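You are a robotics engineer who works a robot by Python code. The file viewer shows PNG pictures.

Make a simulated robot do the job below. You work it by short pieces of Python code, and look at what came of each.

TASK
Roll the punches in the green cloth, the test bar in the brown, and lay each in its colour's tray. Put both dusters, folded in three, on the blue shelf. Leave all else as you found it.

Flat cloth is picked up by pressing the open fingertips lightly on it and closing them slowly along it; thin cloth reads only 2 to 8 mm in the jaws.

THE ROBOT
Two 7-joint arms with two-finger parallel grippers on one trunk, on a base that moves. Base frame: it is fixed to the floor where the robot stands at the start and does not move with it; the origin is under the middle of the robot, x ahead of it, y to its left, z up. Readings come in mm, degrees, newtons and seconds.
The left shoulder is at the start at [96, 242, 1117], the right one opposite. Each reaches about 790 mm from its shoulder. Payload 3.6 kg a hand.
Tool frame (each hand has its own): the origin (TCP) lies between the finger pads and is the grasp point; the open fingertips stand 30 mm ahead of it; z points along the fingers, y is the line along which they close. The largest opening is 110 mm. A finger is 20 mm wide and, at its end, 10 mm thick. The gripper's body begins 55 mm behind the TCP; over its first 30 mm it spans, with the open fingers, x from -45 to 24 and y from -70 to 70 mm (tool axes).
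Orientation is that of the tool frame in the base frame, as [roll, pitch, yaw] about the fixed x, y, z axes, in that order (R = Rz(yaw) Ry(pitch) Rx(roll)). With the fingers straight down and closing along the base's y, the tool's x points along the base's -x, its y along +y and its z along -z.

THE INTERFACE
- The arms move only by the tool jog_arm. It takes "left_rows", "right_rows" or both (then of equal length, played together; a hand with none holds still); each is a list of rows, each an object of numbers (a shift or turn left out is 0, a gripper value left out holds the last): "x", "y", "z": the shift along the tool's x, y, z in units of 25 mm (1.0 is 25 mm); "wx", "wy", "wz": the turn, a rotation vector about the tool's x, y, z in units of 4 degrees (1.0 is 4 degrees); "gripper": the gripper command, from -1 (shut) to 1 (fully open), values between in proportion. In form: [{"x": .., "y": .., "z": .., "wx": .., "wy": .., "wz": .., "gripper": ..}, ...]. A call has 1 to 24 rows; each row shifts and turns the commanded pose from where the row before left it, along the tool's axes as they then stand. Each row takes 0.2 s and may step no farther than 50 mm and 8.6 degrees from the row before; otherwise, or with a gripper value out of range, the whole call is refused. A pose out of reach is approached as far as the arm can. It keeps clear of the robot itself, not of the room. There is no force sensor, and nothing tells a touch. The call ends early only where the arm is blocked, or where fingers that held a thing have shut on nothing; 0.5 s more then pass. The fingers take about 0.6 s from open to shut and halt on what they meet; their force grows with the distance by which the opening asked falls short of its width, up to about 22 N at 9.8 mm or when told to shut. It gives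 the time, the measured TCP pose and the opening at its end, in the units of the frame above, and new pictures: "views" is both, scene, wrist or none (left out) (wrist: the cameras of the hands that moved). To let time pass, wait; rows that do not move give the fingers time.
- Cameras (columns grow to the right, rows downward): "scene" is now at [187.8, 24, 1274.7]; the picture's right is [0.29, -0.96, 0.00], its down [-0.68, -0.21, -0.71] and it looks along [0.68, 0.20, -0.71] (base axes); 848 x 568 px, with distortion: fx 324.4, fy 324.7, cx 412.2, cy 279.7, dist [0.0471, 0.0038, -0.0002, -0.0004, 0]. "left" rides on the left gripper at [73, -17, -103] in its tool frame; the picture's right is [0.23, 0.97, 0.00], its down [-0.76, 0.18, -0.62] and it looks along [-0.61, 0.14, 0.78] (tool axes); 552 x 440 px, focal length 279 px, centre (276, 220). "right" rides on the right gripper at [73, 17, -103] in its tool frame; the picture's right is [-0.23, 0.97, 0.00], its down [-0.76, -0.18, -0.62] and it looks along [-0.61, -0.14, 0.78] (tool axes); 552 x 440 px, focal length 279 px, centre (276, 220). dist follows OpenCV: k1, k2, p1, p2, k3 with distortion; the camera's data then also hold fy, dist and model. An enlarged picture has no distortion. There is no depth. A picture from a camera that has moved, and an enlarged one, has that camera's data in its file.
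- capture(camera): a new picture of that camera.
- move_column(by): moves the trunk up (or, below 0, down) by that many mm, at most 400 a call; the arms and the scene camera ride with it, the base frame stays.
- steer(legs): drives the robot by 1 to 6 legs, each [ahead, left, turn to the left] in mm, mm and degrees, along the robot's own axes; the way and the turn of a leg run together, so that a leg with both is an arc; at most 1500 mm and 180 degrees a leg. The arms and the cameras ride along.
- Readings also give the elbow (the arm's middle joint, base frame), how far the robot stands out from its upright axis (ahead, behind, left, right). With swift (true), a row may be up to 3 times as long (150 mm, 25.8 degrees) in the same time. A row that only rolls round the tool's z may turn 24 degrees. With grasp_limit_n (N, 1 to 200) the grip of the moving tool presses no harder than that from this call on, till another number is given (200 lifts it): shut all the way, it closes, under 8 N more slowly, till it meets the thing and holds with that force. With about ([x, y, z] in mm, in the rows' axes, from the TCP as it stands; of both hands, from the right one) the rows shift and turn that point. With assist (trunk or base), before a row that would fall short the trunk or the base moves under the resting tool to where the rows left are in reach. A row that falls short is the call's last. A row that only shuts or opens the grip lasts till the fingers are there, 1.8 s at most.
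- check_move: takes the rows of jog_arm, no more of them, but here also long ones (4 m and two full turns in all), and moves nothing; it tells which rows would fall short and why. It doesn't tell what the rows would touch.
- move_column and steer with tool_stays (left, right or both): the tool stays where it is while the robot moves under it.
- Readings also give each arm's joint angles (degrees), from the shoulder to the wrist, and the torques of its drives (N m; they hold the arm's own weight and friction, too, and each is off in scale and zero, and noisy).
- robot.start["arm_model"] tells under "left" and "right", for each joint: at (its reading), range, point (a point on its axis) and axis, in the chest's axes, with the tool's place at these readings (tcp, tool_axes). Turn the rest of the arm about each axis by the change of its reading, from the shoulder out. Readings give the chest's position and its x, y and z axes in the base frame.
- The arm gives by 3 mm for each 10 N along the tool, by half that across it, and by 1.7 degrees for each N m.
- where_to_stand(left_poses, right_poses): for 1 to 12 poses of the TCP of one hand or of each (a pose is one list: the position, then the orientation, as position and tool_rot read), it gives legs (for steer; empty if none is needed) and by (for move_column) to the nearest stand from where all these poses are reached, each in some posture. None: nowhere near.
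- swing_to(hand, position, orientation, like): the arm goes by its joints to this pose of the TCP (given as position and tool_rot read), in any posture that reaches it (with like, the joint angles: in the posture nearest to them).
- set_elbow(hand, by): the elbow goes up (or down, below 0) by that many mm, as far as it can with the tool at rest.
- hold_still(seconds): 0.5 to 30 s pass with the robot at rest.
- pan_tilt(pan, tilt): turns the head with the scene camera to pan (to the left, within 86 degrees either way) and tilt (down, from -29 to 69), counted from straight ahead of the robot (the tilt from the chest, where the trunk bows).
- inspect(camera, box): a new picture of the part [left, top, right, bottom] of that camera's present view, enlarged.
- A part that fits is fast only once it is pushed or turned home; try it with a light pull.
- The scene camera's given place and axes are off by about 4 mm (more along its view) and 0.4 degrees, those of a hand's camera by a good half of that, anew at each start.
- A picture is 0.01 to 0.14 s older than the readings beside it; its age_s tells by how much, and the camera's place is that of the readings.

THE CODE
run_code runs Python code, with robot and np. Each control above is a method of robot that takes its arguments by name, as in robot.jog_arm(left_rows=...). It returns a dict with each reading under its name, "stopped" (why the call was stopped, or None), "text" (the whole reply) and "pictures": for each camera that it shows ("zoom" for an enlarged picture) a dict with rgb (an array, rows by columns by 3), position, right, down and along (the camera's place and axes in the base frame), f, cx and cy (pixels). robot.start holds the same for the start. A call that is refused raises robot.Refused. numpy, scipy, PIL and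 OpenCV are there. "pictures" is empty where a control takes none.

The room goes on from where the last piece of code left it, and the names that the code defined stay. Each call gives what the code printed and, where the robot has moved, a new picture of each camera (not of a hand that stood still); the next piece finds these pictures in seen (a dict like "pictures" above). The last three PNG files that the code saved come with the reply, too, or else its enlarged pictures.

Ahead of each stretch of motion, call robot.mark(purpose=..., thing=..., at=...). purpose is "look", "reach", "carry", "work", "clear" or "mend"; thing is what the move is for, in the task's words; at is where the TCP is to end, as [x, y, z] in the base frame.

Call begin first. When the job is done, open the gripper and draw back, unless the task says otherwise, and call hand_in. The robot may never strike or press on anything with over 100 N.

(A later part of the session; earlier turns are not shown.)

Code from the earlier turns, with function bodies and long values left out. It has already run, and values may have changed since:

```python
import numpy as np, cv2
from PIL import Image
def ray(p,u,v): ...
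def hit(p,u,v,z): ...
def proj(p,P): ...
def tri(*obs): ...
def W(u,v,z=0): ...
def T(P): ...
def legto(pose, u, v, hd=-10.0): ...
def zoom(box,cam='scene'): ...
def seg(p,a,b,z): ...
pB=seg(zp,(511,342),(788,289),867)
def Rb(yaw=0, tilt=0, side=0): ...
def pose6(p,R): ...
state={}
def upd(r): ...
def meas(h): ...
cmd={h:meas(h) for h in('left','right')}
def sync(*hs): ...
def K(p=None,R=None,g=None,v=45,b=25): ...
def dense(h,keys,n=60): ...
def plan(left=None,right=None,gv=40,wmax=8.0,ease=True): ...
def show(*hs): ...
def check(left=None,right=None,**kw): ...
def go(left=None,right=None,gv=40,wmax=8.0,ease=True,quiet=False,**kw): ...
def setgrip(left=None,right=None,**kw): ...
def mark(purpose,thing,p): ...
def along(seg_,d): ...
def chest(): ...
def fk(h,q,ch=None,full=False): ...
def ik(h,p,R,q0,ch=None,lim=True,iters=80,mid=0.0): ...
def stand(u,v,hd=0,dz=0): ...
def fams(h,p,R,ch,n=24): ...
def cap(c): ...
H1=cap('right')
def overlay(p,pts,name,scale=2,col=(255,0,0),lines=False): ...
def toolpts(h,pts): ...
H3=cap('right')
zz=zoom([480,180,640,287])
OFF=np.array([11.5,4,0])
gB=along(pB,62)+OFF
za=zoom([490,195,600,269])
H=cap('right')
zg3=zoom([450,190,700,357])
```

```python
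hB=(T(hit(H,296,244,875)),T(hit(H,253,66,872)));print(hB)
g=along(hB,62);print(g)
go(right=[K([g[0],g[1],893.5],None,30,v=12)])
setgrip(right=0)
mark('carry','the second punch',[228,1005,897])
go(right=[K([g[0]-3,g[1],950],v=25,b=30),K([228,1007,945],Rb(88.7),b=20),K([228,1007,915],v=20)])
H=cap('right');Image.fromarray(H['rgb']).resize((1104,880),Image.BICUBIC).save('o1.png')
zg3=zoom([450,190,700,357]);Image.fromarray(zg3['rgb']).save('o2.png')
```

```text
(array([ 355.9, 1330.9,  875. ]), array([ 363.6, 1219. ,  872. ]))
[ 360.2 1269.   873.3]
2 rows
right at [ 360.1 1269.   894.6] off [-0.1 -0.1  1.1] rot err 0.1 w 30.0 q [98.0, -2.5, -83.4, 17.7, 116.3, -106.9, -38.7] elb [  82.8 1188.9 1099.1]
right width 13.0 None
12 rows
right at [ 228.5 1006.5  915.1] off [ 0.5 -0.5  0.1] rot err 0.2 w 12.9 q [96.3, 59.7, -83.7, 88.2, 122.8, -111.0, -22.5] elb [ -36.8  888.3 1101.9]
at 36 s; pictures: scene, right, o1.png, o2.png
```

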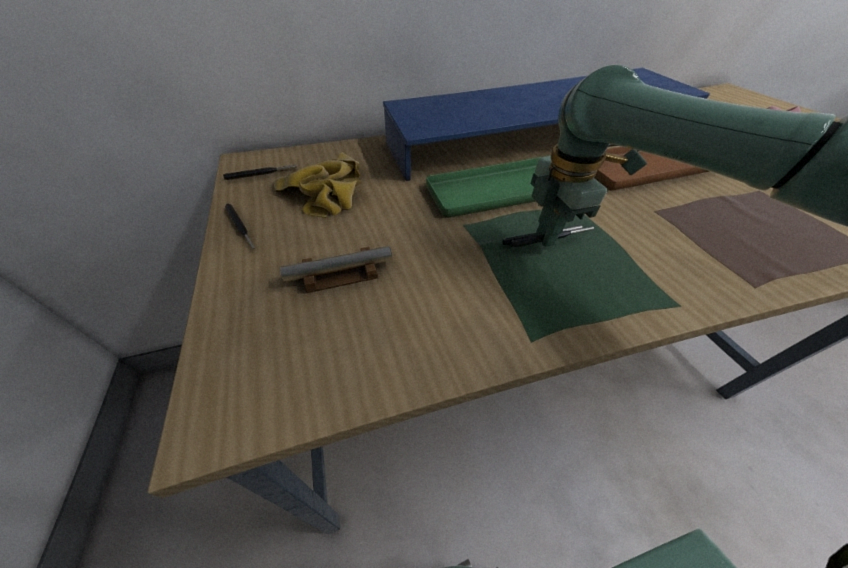

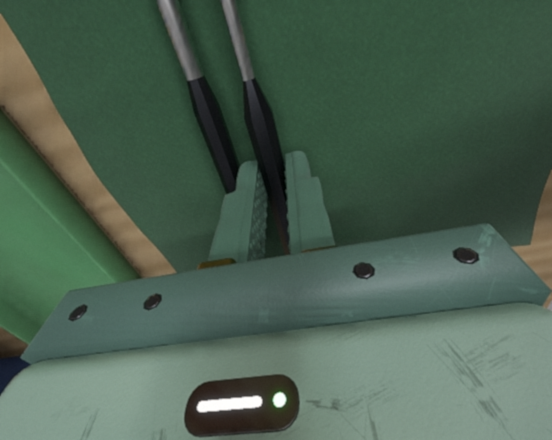

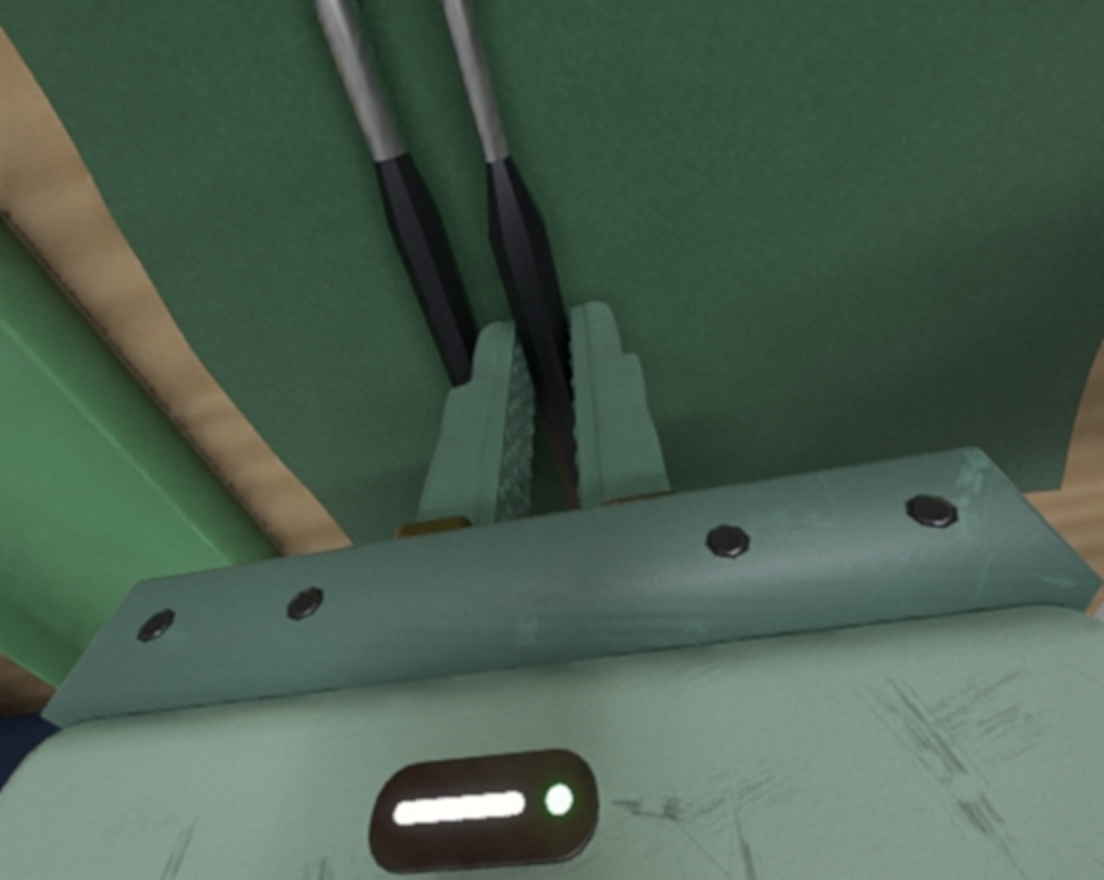

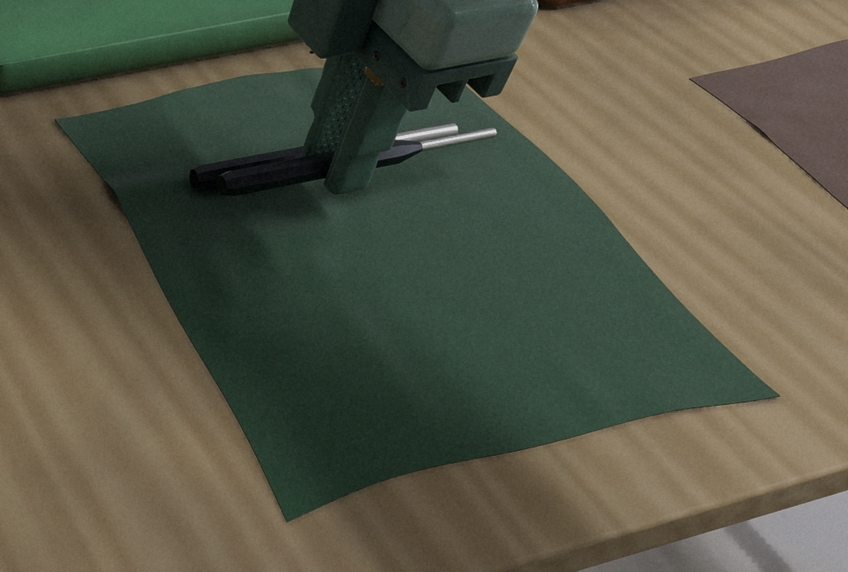

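```python
a1=T(hit(H,196,79,870));a2=T(hit(H,228,180,870));print(a1,a2,T(hit(H,168,0,870)))
uA=a2[0]+(a2[0]-a1[0])/(a2[1]-a1[1])*(1007-a2[1]);print(uA)
go(right=[K([uA-27.5,1007,897],v=10)])
mark('clear','the second punch',[150,900,1020])
setgrip(right=18.5)
H=cap('right');Image.fromarray(H['rgb']).resize((1104,880),Image.BICUBIC).save('o1.png')
za=zoom([490,195,600,269]);Image.fromarray(za['rgb']).save('o2.png')
for a in(35,45,55):
    ch=stand(-235,1320,-a)
    print(a,fk('left',state['left_joint angles'],ch)[0])
    for p,R in(([643,1519,893],Rb(-88.4,0)),([643,1519,893],Rb(-88.4,8)),([466,1545,893],Rb(-161)),([241,1007,905],Rb(-91.3))):
        print('  ',ik('left',np.array(p),R,[100,20,-90,70,115,-100,0],ch))
```

```text
[255.9 954.2 870. ] [ 260.7 1010.7  870. ] [254.5 923.6 870. ]
260.42387813819323
2 rows
right at [ 233.5 1006.7  897.2] off [ 0.6 -0.3  0.2] rot err 0.2 w 12.9 q [94.0, 58.6, -83.4, 86.5, 120.3, -108.4, -24.5] elb [ -32.3  891.2 1094.1]
right width 18.9 None
35 [ 266.6 1431.3 1029.6]
   (array([  92.1,   49. ,  -56.3,   22.4,   95.9, -110.9,  -48.1]), np.float64(56.750264104718475), np.float64(4.459701446039599), array([ 290.2, 1514.9, 1094. ]))
   (array([ 97.7,  41.1, -62.4,   3. ,  92.1, -94.2, -64.1]), np.float64(33.60716421684106), np.float64(2.334029486092705), array([ 295.3, 1470.2, 1111. ]))
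   (array([  89.2,   83.5,  -81.6,   81.8,  121.3, -102.9,  -95.7]), np.float64(1.3073317079458391e-05), np.float64(1.9795881103216005e-06), array([ 210. , 1677.7, 1107.2]))
   (array([ 103.7,    8. ,  -96.7,   70.2,  125.1, -101.6,   37.2]), np.float64(2.2752337395266516e-05), np.float64(2.7450459262115625e-06), array([ 246.8, 1295.2, 1121.8]))
45 [ 278.3 1342.5 1029.6]
   (array([  87.4,   62.6,  -52.5,   23.4,   99.6, -112.1,  -50.5]), np.float64(44.08546877103041), np.float64(2.8697502217414295), array([ 307.3, 1495.9, 1092.5]))
   (array([ 96. ,  54.9, -61.6,   3. ,  95.3, -95.1, -67.6]), np.float64(19.763650069929398), np.float64(1.1510427947178987), array([ 315.6, 1450.9, 1109.6]))
   (array([  93.8,  100.5,  -89.8,   85.8,  122.3,  -98.6, -100.7]), np.float64(9.50511665443041e-05), np.float64(1.3859642764647031e-05), array([ 204.7, 1663.2, 1121.7]))
   (array([105.2,  25.3, -98.4,  85.8, 124. , -99.9,  44.6]), np.float64(1.3112650052039337e-05), np.float64(2.859426691751804e-06), array([ 287.5, 1290.8, 1128.3]))
55 [ 274.4 1253.  1029.6]
   (array([ 114.5,   74.6, -145.4,   22.7,  154.8,  -89.1,  -67.7]), np.float64(33.0585958228749), np.float64(5.530611535885018), array([ 319. , 1466.5, 1114.9]))
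   (array([  93.8,   68.6, -132.7,    3. ,  163. ,  -90.3,  -75.4]), np.float64(21.087963211853), np.float64(6.466918073624171), array([ 323.7, 1436. , 1078.2]))
   (array([ 102.6,  116.1,  -96.4,   86. ,  121.6, -101.1, -104.8]), np.float64(1.361472085757776e-05), np.float64(1.7402987265093566e-06), array([ 194.1, 1639.1, 1113.6]))
   (array([ 106.6,   42.4, -100. ,   98.8,  122.6,  -99.2,   50.1]), np.float64(4.148877101845649e-06), np.float64(5.767883996658061e-07), array([ 315.9, 1284.2, 1131.5]))
at 38 s; pictures: scene, right, o1.png, o2.png
```

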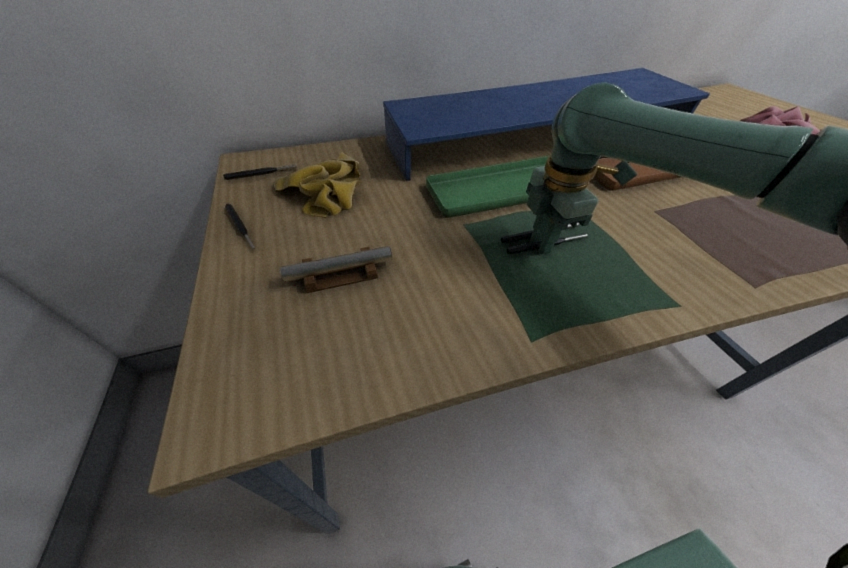

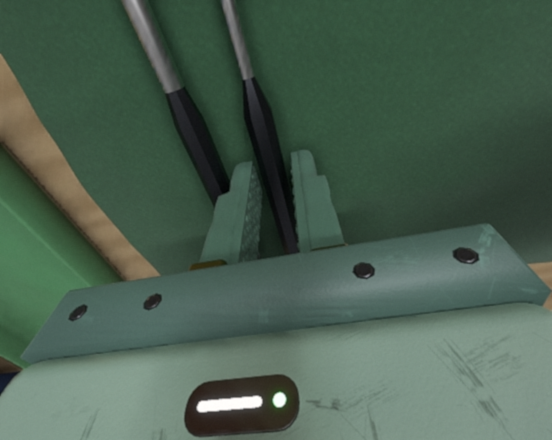

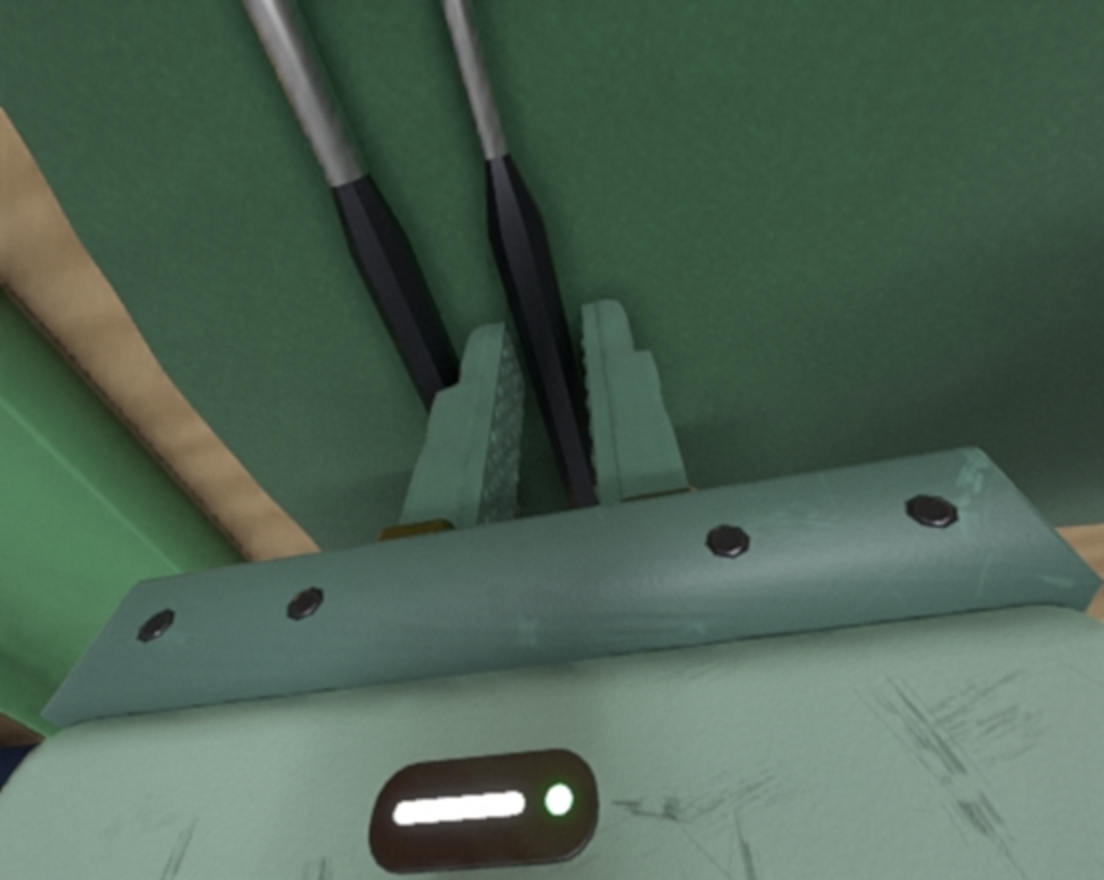

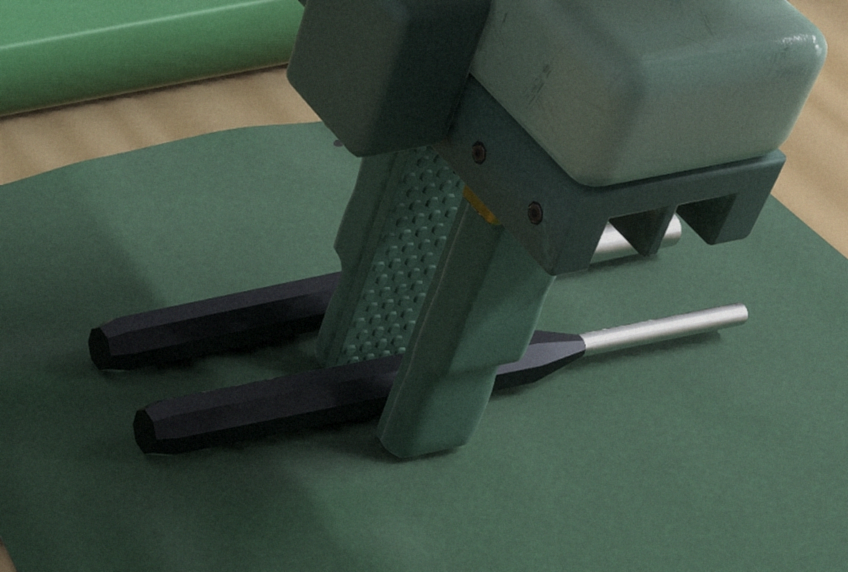

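```python
def crop(p,box,k=5,gain=1.6):
    a=p['rgb'][box[1]:box[3],box[0]:box[2]].astype(float)*gain
    return cv2.resize(np.clip(a,0,255).astype(np.uint8),None,fx=k,fy=k,interpolation=cv2.INTER_CUBIC)
Image.fromarray(np.vstack([crop(H1,(320,0,552,100)),crop(H3,(320,0,552,100))])).save('o1.png')
print(T(H1['position']),T(H3['position']))
```

```text
[  35.4 1305.9 1067.6] [  45.6 1313.6  996.3]
at 38 s; pictures: o1.png
```

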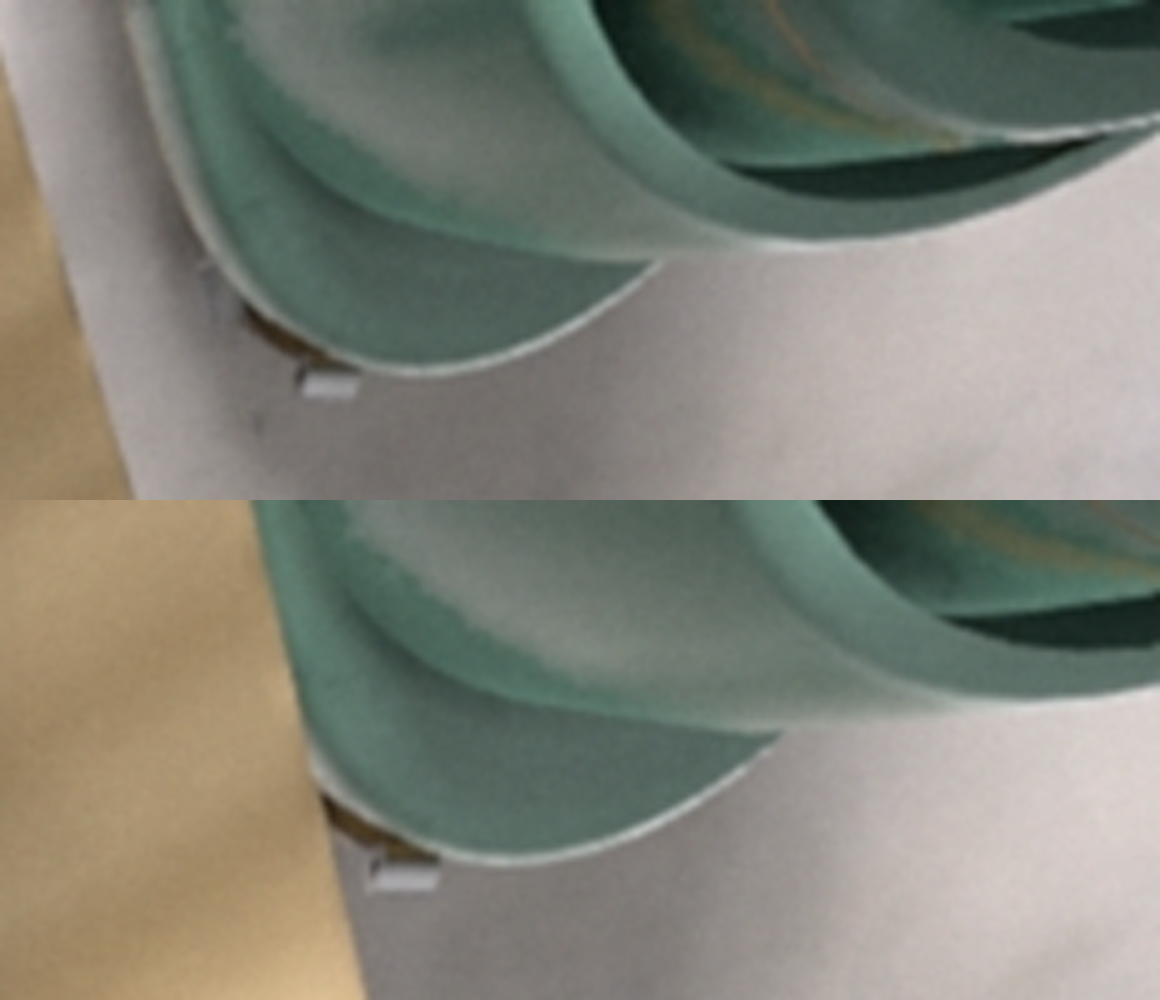

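```python
X,e=tri((H1,463,32),(H3,507,23.6));print(T(X),e)
X,e=tri((H1,386,77),(H3,401,75.6));print(T(X),e)
for z in(500,560,620):
    print(z,[T(hit(H1,320+x/5,y/5,z))[:2] for x,y in((525,0),(580,130),(680,215),(820,245),(980,210),(1159,130))])
    print(z,[T(hit(H3,320+x/5,y/5,z))[:2] for x,y in((735,0),(800,115),(900,180),(1030,200),(1159,188))])
for z in(100,200): print(z,[T(hit(H1,320+x/5,y/5,z))[:2] for x,y in((128,0),(175,190),(260,320),(420,378),(560,335),(660,265))])
```

```text
[-199.3 1464.7  568.5] [np.float64(1.6387979681228282), np.float64(1.6387979681224734)]
[-201.2 1641.6   71.4] [np.float64(0.3772863112169862), np.float64(0.3772863112170137)]
500 [array([-180.1, 1412. ]), array([-191.9, 1455.8]), array([-220.2, 1496.5]), array([-263.6, 1527.7]), array([-313.6, 1540.6]), array([-366.8, 1541.2])]
500 [array([-188.6, 1435. ]), array([-203.1, 1472. ]), array([-228.6, 1502.9]), array([-263. , 1526.3]), array([-296.9, 1540.4])]
560 [array([-157.3, 1400.7]), array([-167.9, 1439.9]), array([-193.2, 1476.4]), array([-232. , 1504.2]), array([-276.7, 1515.8]), array([-324.2, 1516.3])]
560 [array([-160.3, 1420.3]), array([-173.1, 1452.9]), array([-195.4, 1480. ]), array([-225.7, 1500.6]), array([-255.5, 1513. ])]
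620 [array([-134.5, 1389.5]), array([-143.8, 1424.1]), array([-166.1, 1456.2]), array([-200.4, 1480.8]), array([-239.8, 1490.9]), array([-281.7, 1491.5])]
620 [array([-131.9, 1405.7]), array([-143. , 1433.7]), array([-162.3, 1457.2]), array([-188.4, 1474.9]), array([-214.1, 1485.6])]
100 [array([-137.2, 1391.6]), array([-135.8, 1487.9]), array([-163.9, 1576.3]), array([-246.4, 1652.5]), array([-328.6, 1665.9]), array([-387.4, 1653. ])]
200 [array([-119.3, 1382.8]), array([-118.1, 1469.1]), array([-143.3, 1548.4]), array([-217.3, 1616.7]), array([-291. , 1628.7]), array([-343.7, 1617.1])]
at 38 s; pictures: none, as the robot has not moved
```

```python
go(right=[K([233,1007,935],v=20,b=20),K([120,960,1010],g=30)])
leg=legto(state['robot x, y, heading'],-222,1335,-10-55);print(leg)
mark('reach','the back punch',[643,1519,893])
def drive(legs,**kw):
    r=upd(robot.steer(legs=legs,**kw));sync()
    x,y,h=state['robot x, y, heading'];print('robot',T([x,y,0])[:2],'hd %.1f'%(h+10),r['stopped'],state['clock']);return r
print(state['clock'])
drive([leg]);show('left','right')
upd(robot.pan_tilt(pan=48,tilt=42));0
```

```text
7 rows
right at [ 120.5  960.  1009.7] off [ 0.5 -0.  -0.3] rot err 0.2 w 31.0 q [109.2, 79.7, -82.4, 108.8, 142.7, -129.5, -10.5] elb [-133.3  837.7 1131.2]
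[118.6395962772101, 11.670109622536158, -56.6]
39.8
robot [-221.3 1337.6] hd -53.2 None 42.7
left at [ 292.1 1284.9 1029.3] off [0. 0. 0.] rot err 0.0 w 110.0 q [60.1, 85.9, -23.7, 130.6, 159.6, -141.6, 100.9] elb [ 305.6 1554.9 1114. ]
right at [-301.7  729.3 1010. ] off [0. 0. 0.] rot err 0.0 w 31.0 q [109.2, 79.7, -82.4, 108.7, 142.8, -129.6, -10.4] elb [-547.8  866.5 1131.1]
at 44 s; pictures: scene, right, left
```

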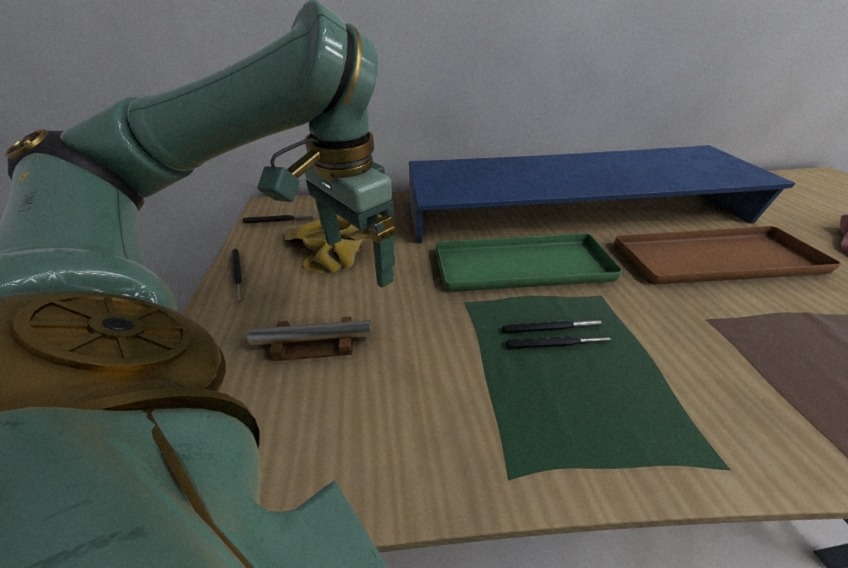

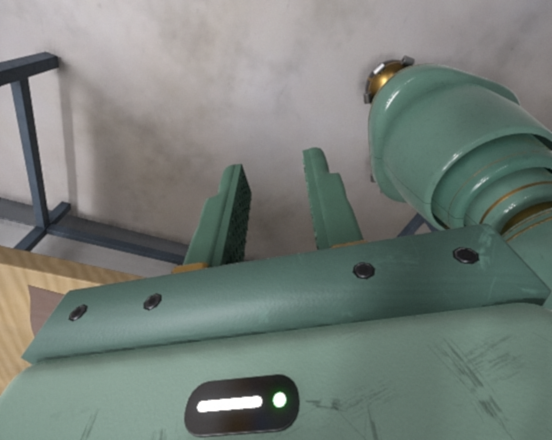

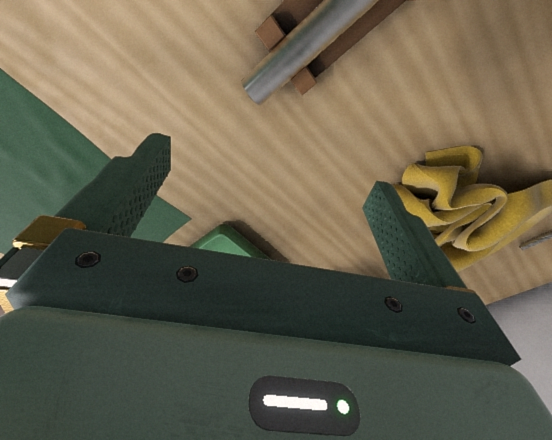

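```python
S6=seen['scene'];L6=seen['left']
zd=zoom([215,195,365,296]);zc=zoom([450,280,650,414])
print('corner L cam',T(hit(L6,192,219,861)),'scene',T(hit(S6,465,302,861)))
print('C tip L cam',T(hit(L6,520,247,867)),'scene',T(hit(S6,239,301,867)))
print('bar end L cam',T(hit(L6,252,94,892)),'scene',T(hit(S6,370,328,892)))
print('D',T(hit(S6,244,220,867)),T(hit(S6,312,217,867)))
print('edge',T(hit(S6,385,546,860)),T(hit(S6,847,512,860)))
for tl in (0,5,10):
    check(left=[K([630,1519,990],Rb(-88.4,tl),36),K([643-30*np.sin(np.radians(tl)),1519,894])])
```

```text
corner L cam [ 332.3 1112.3  861. ] scene [ 325.7 1109.8  861. ]
C tip L cam [ 635.4 1412.   867. ] scene [ 359.2 1506.   867. ]
bar end L cam [ 268.9 1277.4  892. ] scene [ 255.3 1276.   892. ]
D [ 631.6 1573.3  867. ] [ 633.1 1418.4  867. ]
edge [   2.9 1261.3  860. ] [  2.2 789.3 860. ]
13 rows: left hand would fall short: row 11, 12 (row 11: the arm is stretched; short by 24.0 mm and 0.0 degrees; no clear posture reaches the last pose from here; it does with the base 71.0 mm ahead and 71.0 to the left; it does with the tool turned by [18.0, -24.0, 0.0] degrees about the base axes; with assist the robot looks for a place from which the rows are in reach)
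13 rows: every row is in reach
13 rows: every row is in reach
at 44 s; pictures: scene, 080_zoom.png, 081_zoom.png
```

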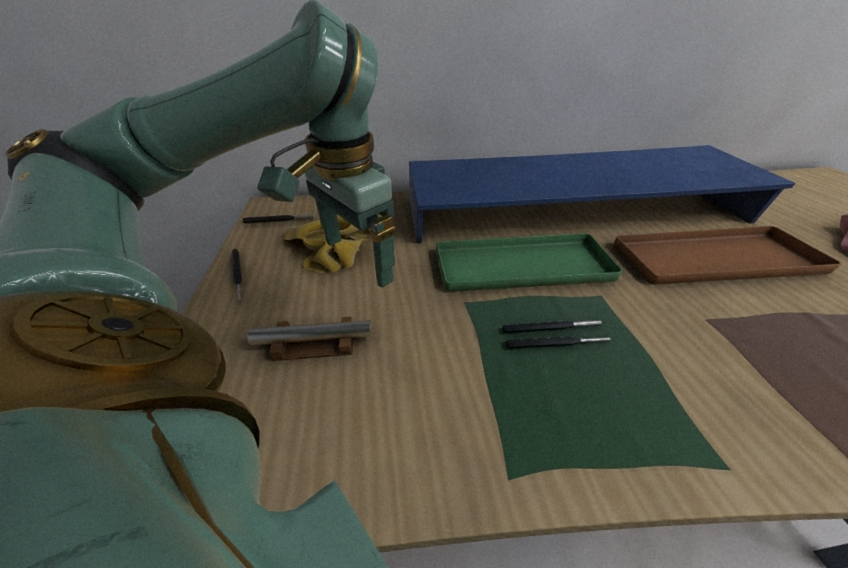

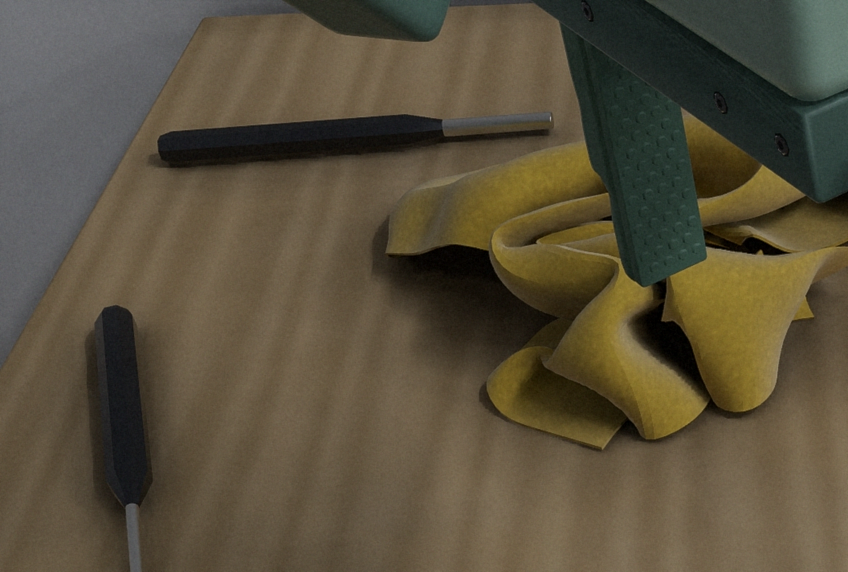

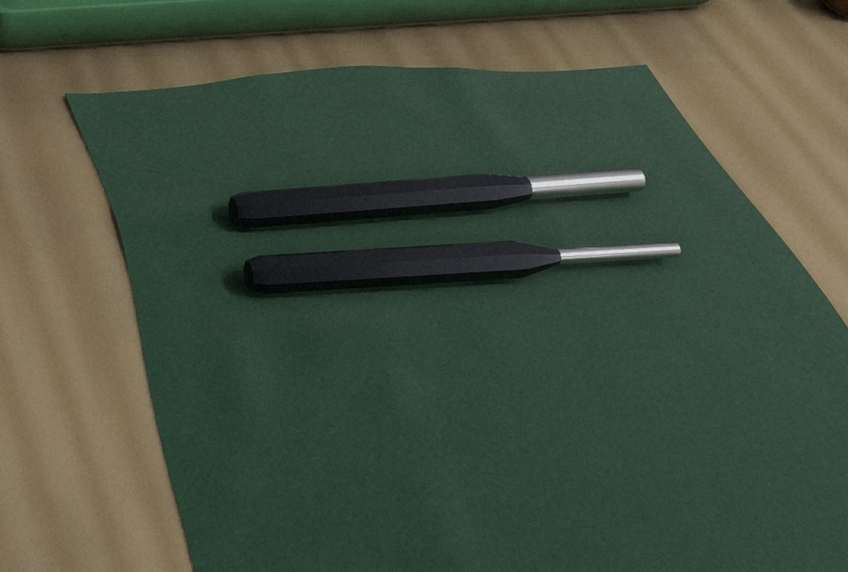

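```python
seg(zd,(160,148),(553,121),867);sA=seg(zc,(232,210),(645,178),869);sB=seg(zc,(246,274),(681,248),869)
RD=Rb(-88.6,6)
def tip2tcp(tip,R): return np.array(tip,float)-30*R[:,2]
mark('reach','the back punch',tip2tcp([641,1514,864],RD))
go(left=[K(tip2tcp([632,1510,955],RD),RD,36,b=40),K(tip2tcp([638,1514,888],RD),v=22)])
H=cap('left');Image.fromarray(H['rgb']).resize((1104,880),Image.BICUBIC).save('o1.png')
print(proj(H,[W(*x) for x in toolpts('left',[(10,18,30),(-10,18,30),(10,-18,30),(-10,-18,30)])])*2)
```

```text
[ 629.2 1574.8  867. ] [ 636.  1414.2  867. ] len 160.7 ang -87.6
[ 253.1 1064.5  869. ] [254.  901.8 869. ] len 162.8 ang -89.7
[ 223.8 1068.3  869. ] [220.6 905.9 869. ] len 162.4 ang -91.1
14 rows
left at [ 635.1 1513.6  917.5] off [ 0.2 -0.4 -0.3] rot err 0.4 w 36.3 q [73.4, 75.2, -37.5, 29.9, 100.3, -109.4, -49.9] elb [ 326.4 1505.1 1090.9]
[[625.5 326.6]
 [604.  388.3]
 [490.8 297.5]
 [479.2 363.6]]
at 48 s; pictures: scene, left, o1.png
```

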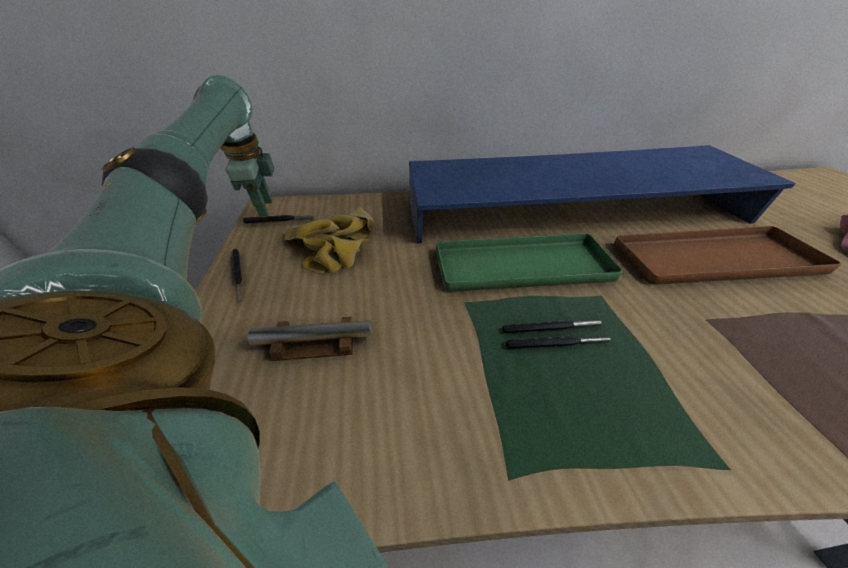

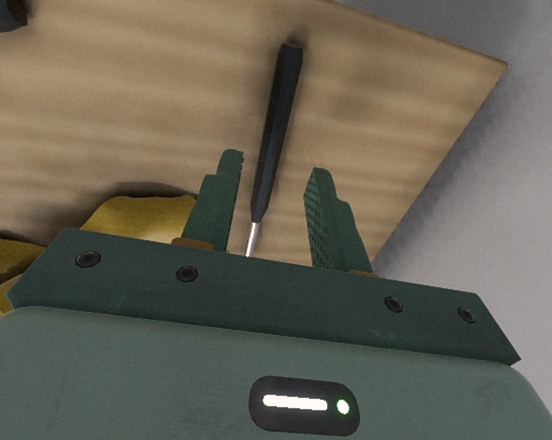

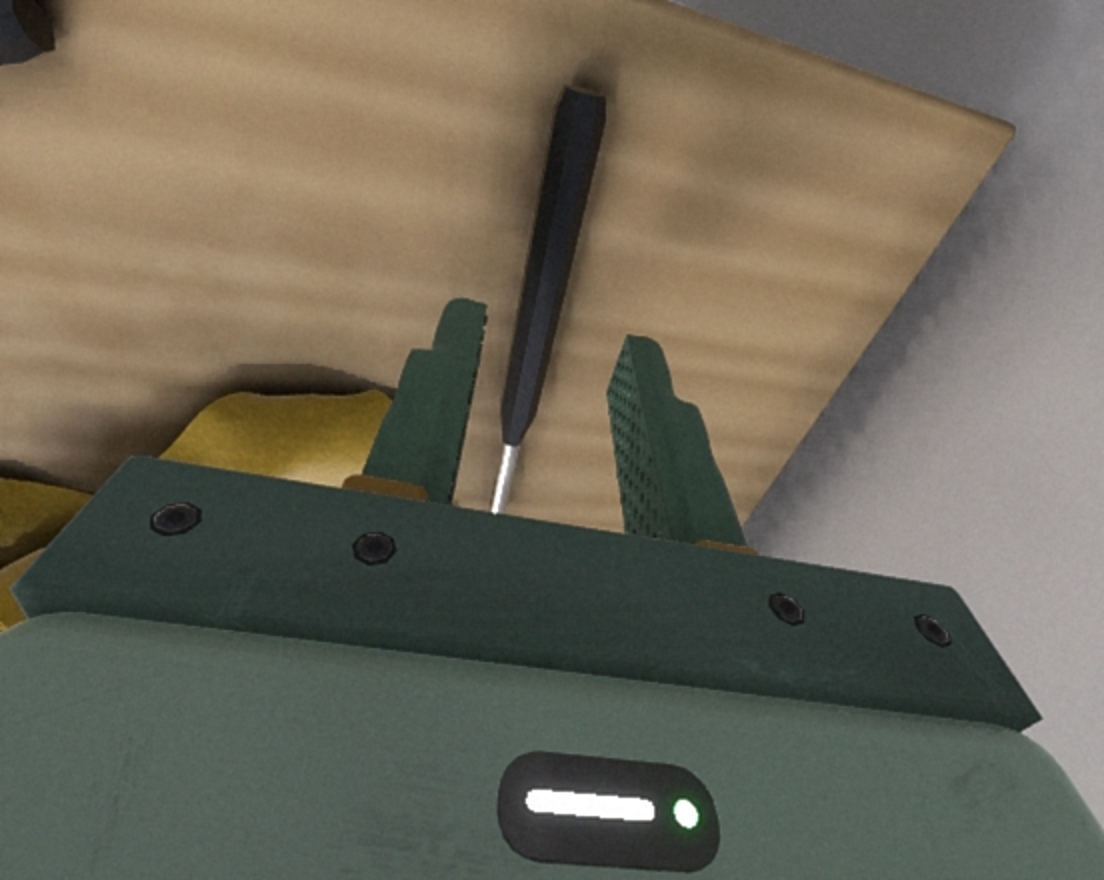

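```python
hD=(T(hit(H,292,45,869)),T(hit(H,256,221.5,871)));print(hD,np.linalg.norm(hD[0]-hD[1]))
g=along(hD,64);ang=np.degrees(np.arctan2(*(hD[1]-hD[0])[[1,0]]));print(g,ang)
RD=Rb(ang,3)
ks=[K(tip2tcp([g[0],g[1],864],RD),RD,30,v=12)]
check(left=ks)
go(left=ks);print(state['left_joint torques'])
setgrip(left=0);show('left')
H=cap('left');Image.fromarray(H['rgb']).resize((1104,880),Image.BICUBIC).save('o1.png')
```

```text
(array([ 633.1, 1570.5,  869. ]), array([ 638.7, 1464. ,  871. ])) 106.64559021054532
[ 636.4 1506.6  870.2] -86.99476221422108
3 rows: every row is in reach
3 rows
left at [ 634.1 1506.2  893.8] off [-0.8 -0.4 -0.2] rot err 0.2 w 31.3 q [83.2, 66.8, -33.8, 13.2, 85.1, -106.8, -57.5] elb [ 338.1 1462.1 1097.1]
[8.4, 4.47, 1.07, 3.05, 0.22, 0.05, 0.1]
left width 0.0 None
left at [ 633.2 1506.   897.5] off [-1.7 -0.7  3.5] rot err 0.1 w 0.0 q [85.7, 65.9, -32.5, 10.8, 81.4, -106.5, -58.9] elb [ 339.3 1457.3 1102.9]
at 50 s; pictures: scene, left, o1.png
```

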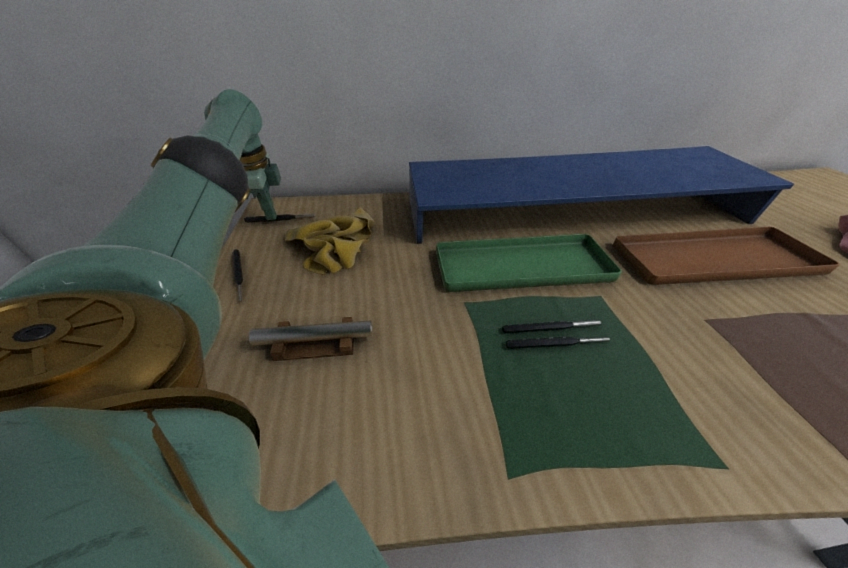

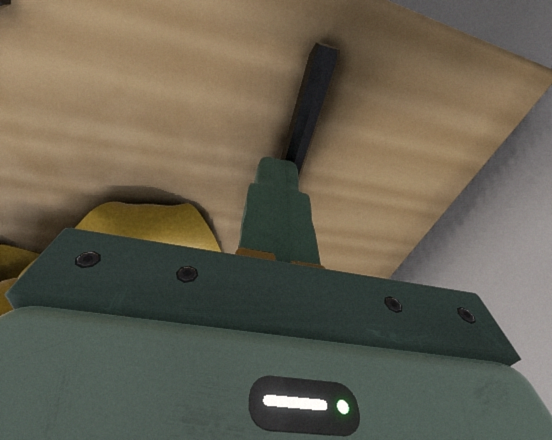

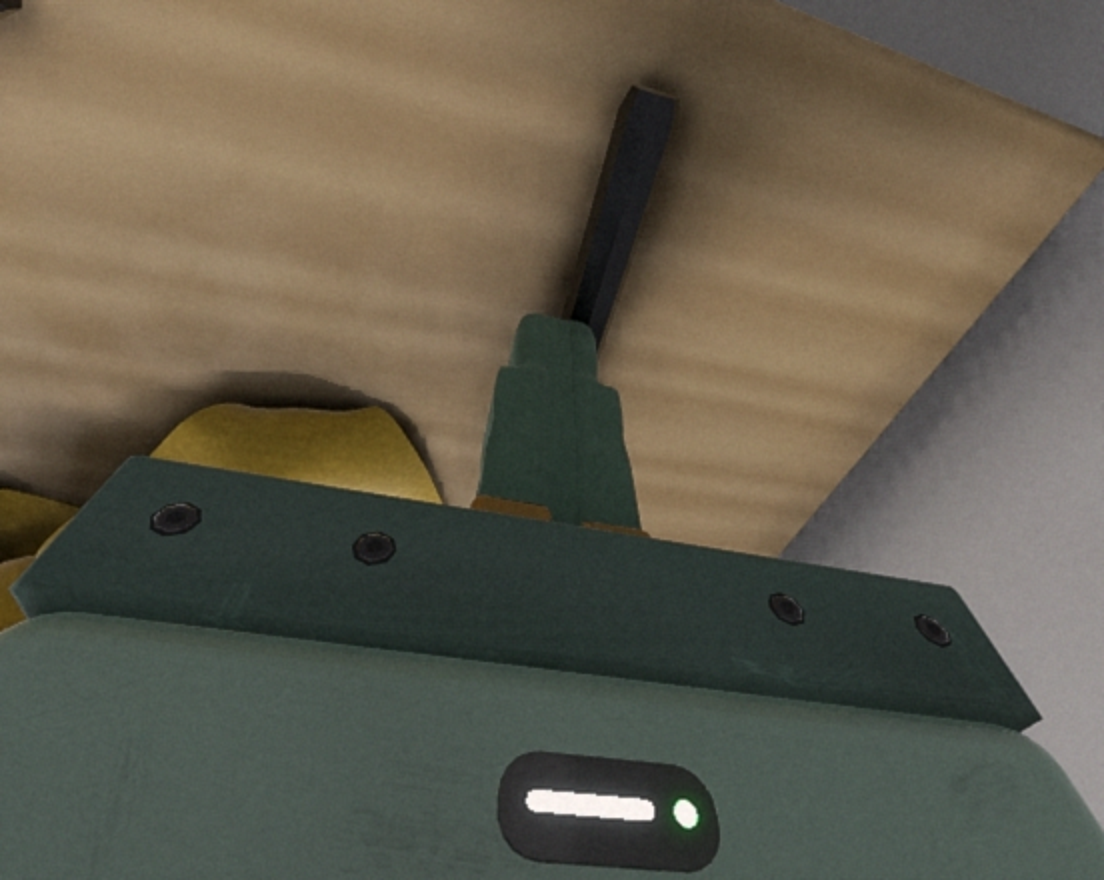

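```python
e1=T(hit(H,327,46,861));e2=T(hit(H,292,155,862));print(e1,e2)
ang=np.degrees(np.arctan2(*(e2-e1)[[1,0]]));g=along((e1,e2),64);print(g,ang)
RD=Rb(ang,5)
mark('mend','the back punch',tip2tcp([g[0],g[1],856],RD))
ks=[K(cmd['left'][0]+[0,0,7],None,10,v=10,b=0),K(tip2tcp([g[0],g[1],870],RD),RD,32,v=10,b=0),K(tip2tcp([g[0],g[1],855.5],RD),RD,32,v=10)]
check(left=ks)
go(left=ks,gv=25);print(state['left_joint torques'])
H=cap('left');Image.fromarray(H['rgb']).resize((1104,880),Image.BICUBIC).save('o1.png')
```

```text
[ 640.6 1567.6  861. ] [ 641.7 1515.7  862. ]
[ 641.9 1503.7  862.2] -88.78712756592458
4 rows: every row is in reach
4 rows
left at [ 638.4 1502.6  893.2] off [-0.9 -1.   7.8] rot err 0.6 w 32.4 q [73.9, 69.3, -30.2, 22.1, 89.3, -105.6, -55.3] elb [ 333.4 1479.6 1083.1]
[3.51, 3.88, 0.42, 0.77, 0.05, 0.06, 0.07]
at 52 s; pictures: scene, left, o1.png
```

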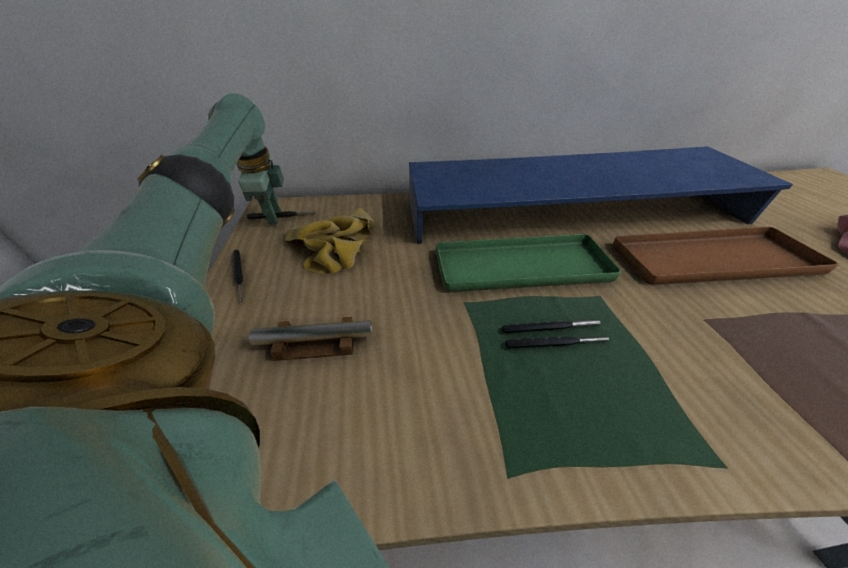

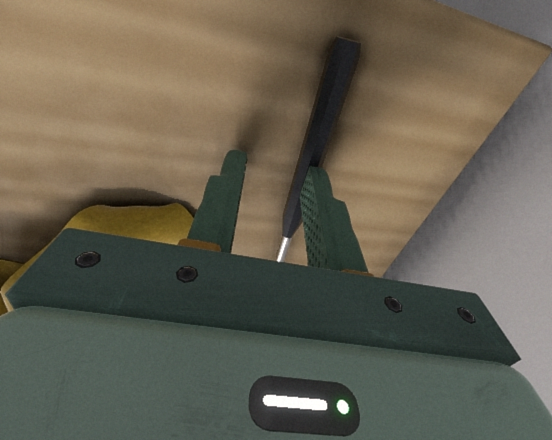

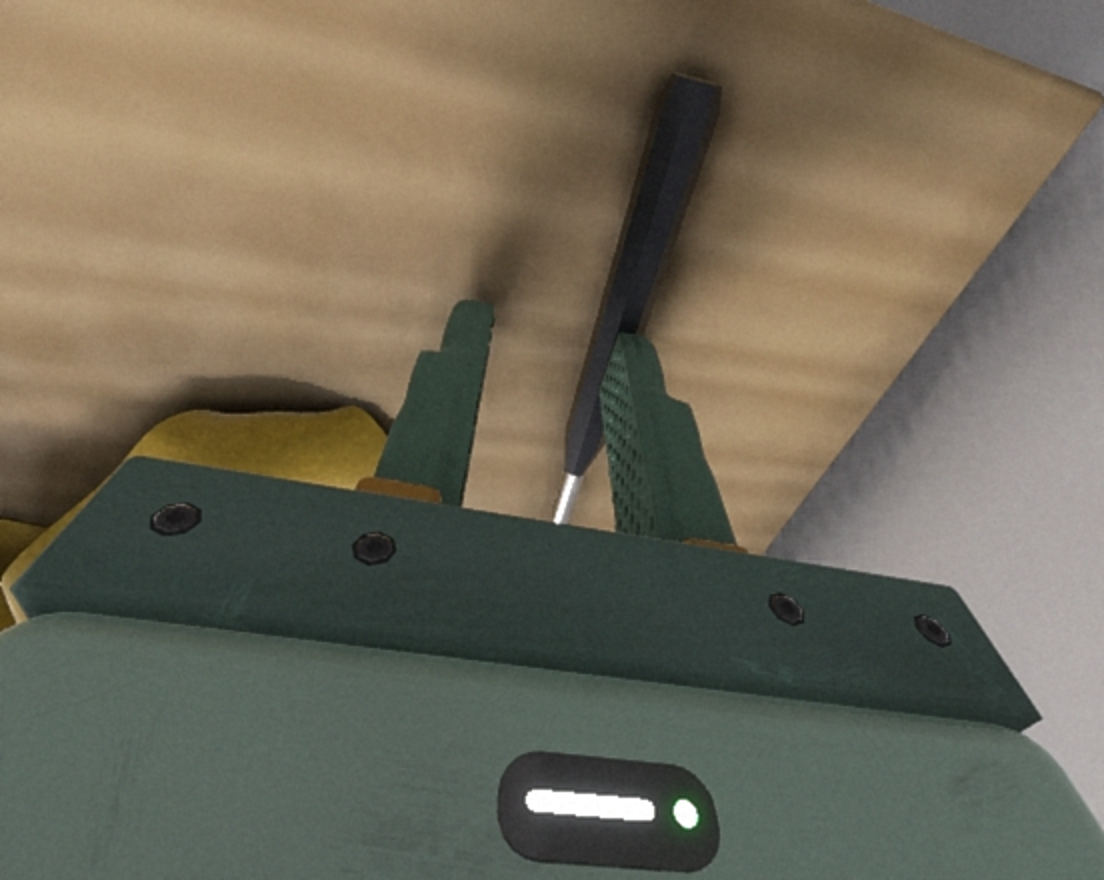

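```python
go(left=[K(meas('left')[0]+[0,0,10],v=10)])
H=cap('left');Image.fromarray(H['rgb']).resize((1104,880),Image.BICUBIC).save('o1.png')
```

```text
2 rows
left at [ 637.9 1501.8  903.4] off [-0.5 -0.8  0.2] rot err 0.2 w 32.7 q [73.8, 70.3, -29.4, 24.9, 90.7, -109.3, -52.2] elb [ 332.3 1484.4 1085. ]
at 53 s; pictures: scene, left, o1.png
```

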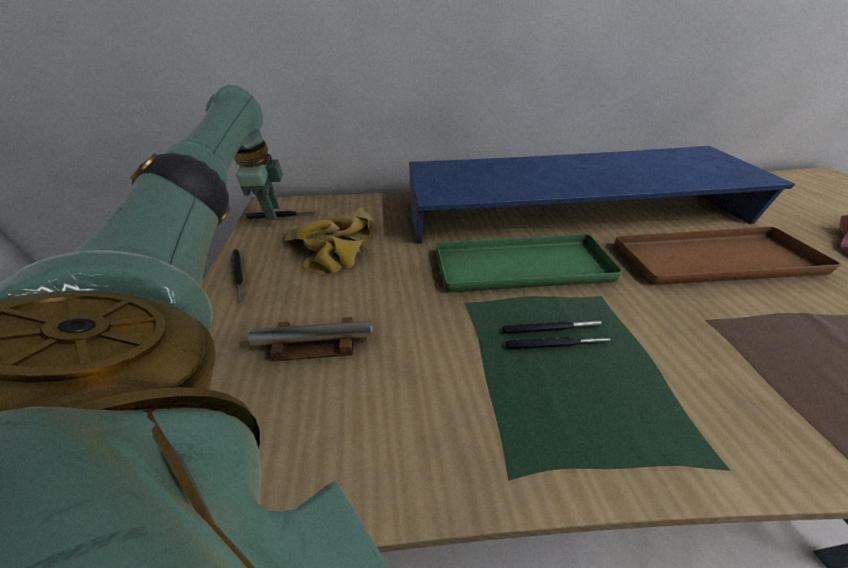

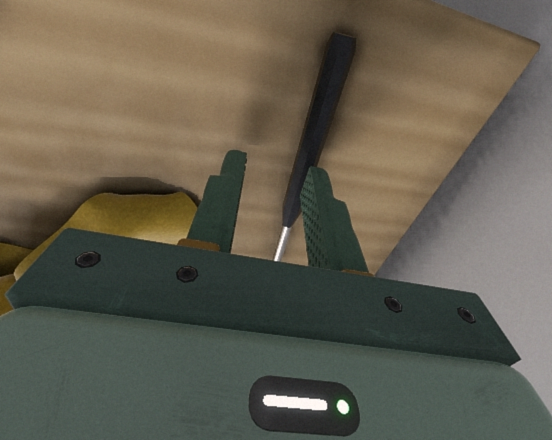

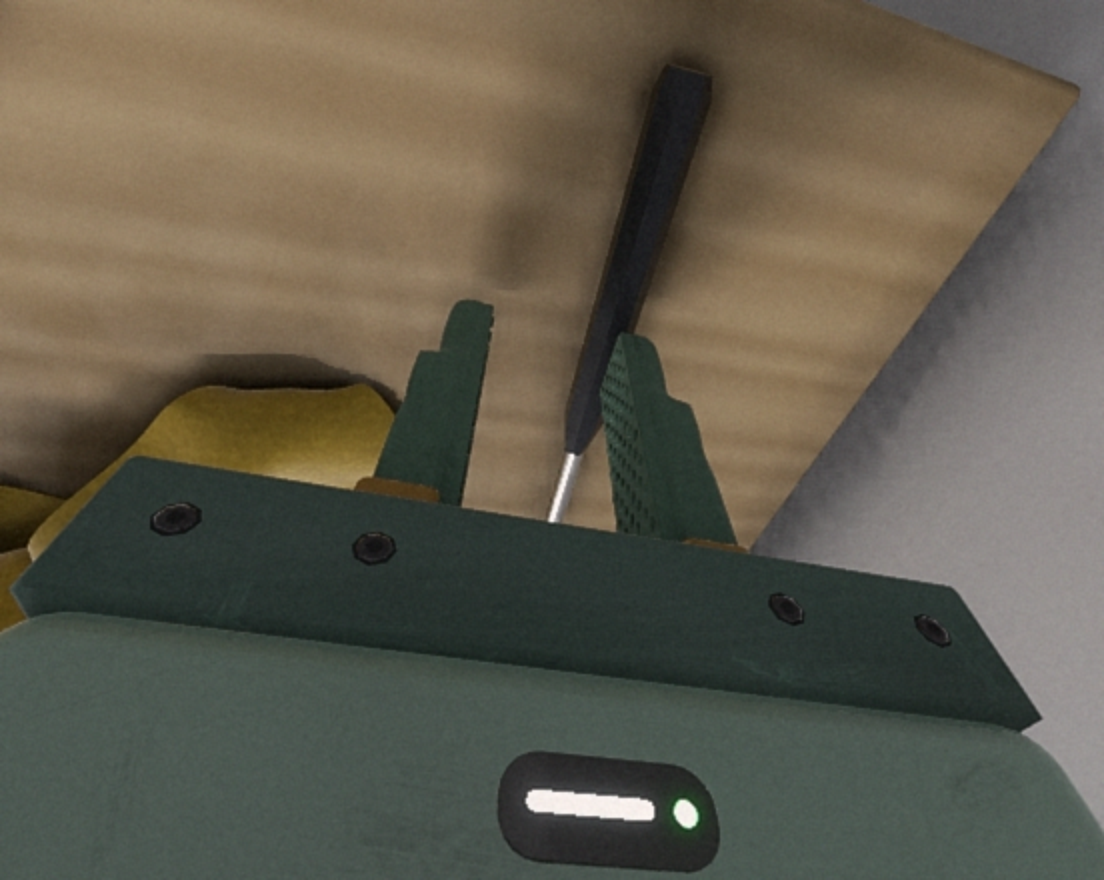

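```python
hD=(T(hit(H,344.5,34,858)),T(hit(H,286.5,226.5,861)));print(hD,np.linalg.norm(hD[0]-hD[1]))
g=along(hD,64);ang=np.degrees(np.arctan2(*(hD[1]-hD[0])[[1,0]]));print(g,ang)
RD=Rb(ang,8)
ks=[K(tip2tcp([g[0]-1,g[1],872],RD),RD,36,v=12,b=4),K(tip2tcp([g[0],g[1],854.5],RD),RD,34,v=10)]
a=check(left=ks)
if 'every row' in a['text']:
    go(left=ks);print(state['left_joint torques'])
    H=cap('left');Image.fromarray(H['rgb']).resize((1104,880),Image.BICUBIC).save('o1.png')
```

```text
(array([ 657. , 1569.1,  858. ]), array([ 661.8, 1455.4,  861. ])) 113.84996097994328
[ 659.7 1505.2  859.7] -87.57815611002847
4 rows: left hand would fall short: row 2 (row 2: the arm is stretched; short by 6.0 mm and 1.0 degrees; the last pose is in reach with the trunk moved by -50.0 mm; with assist the robot looks for a place from which the rows are in reach)
at 53 s; pictures: scene
```

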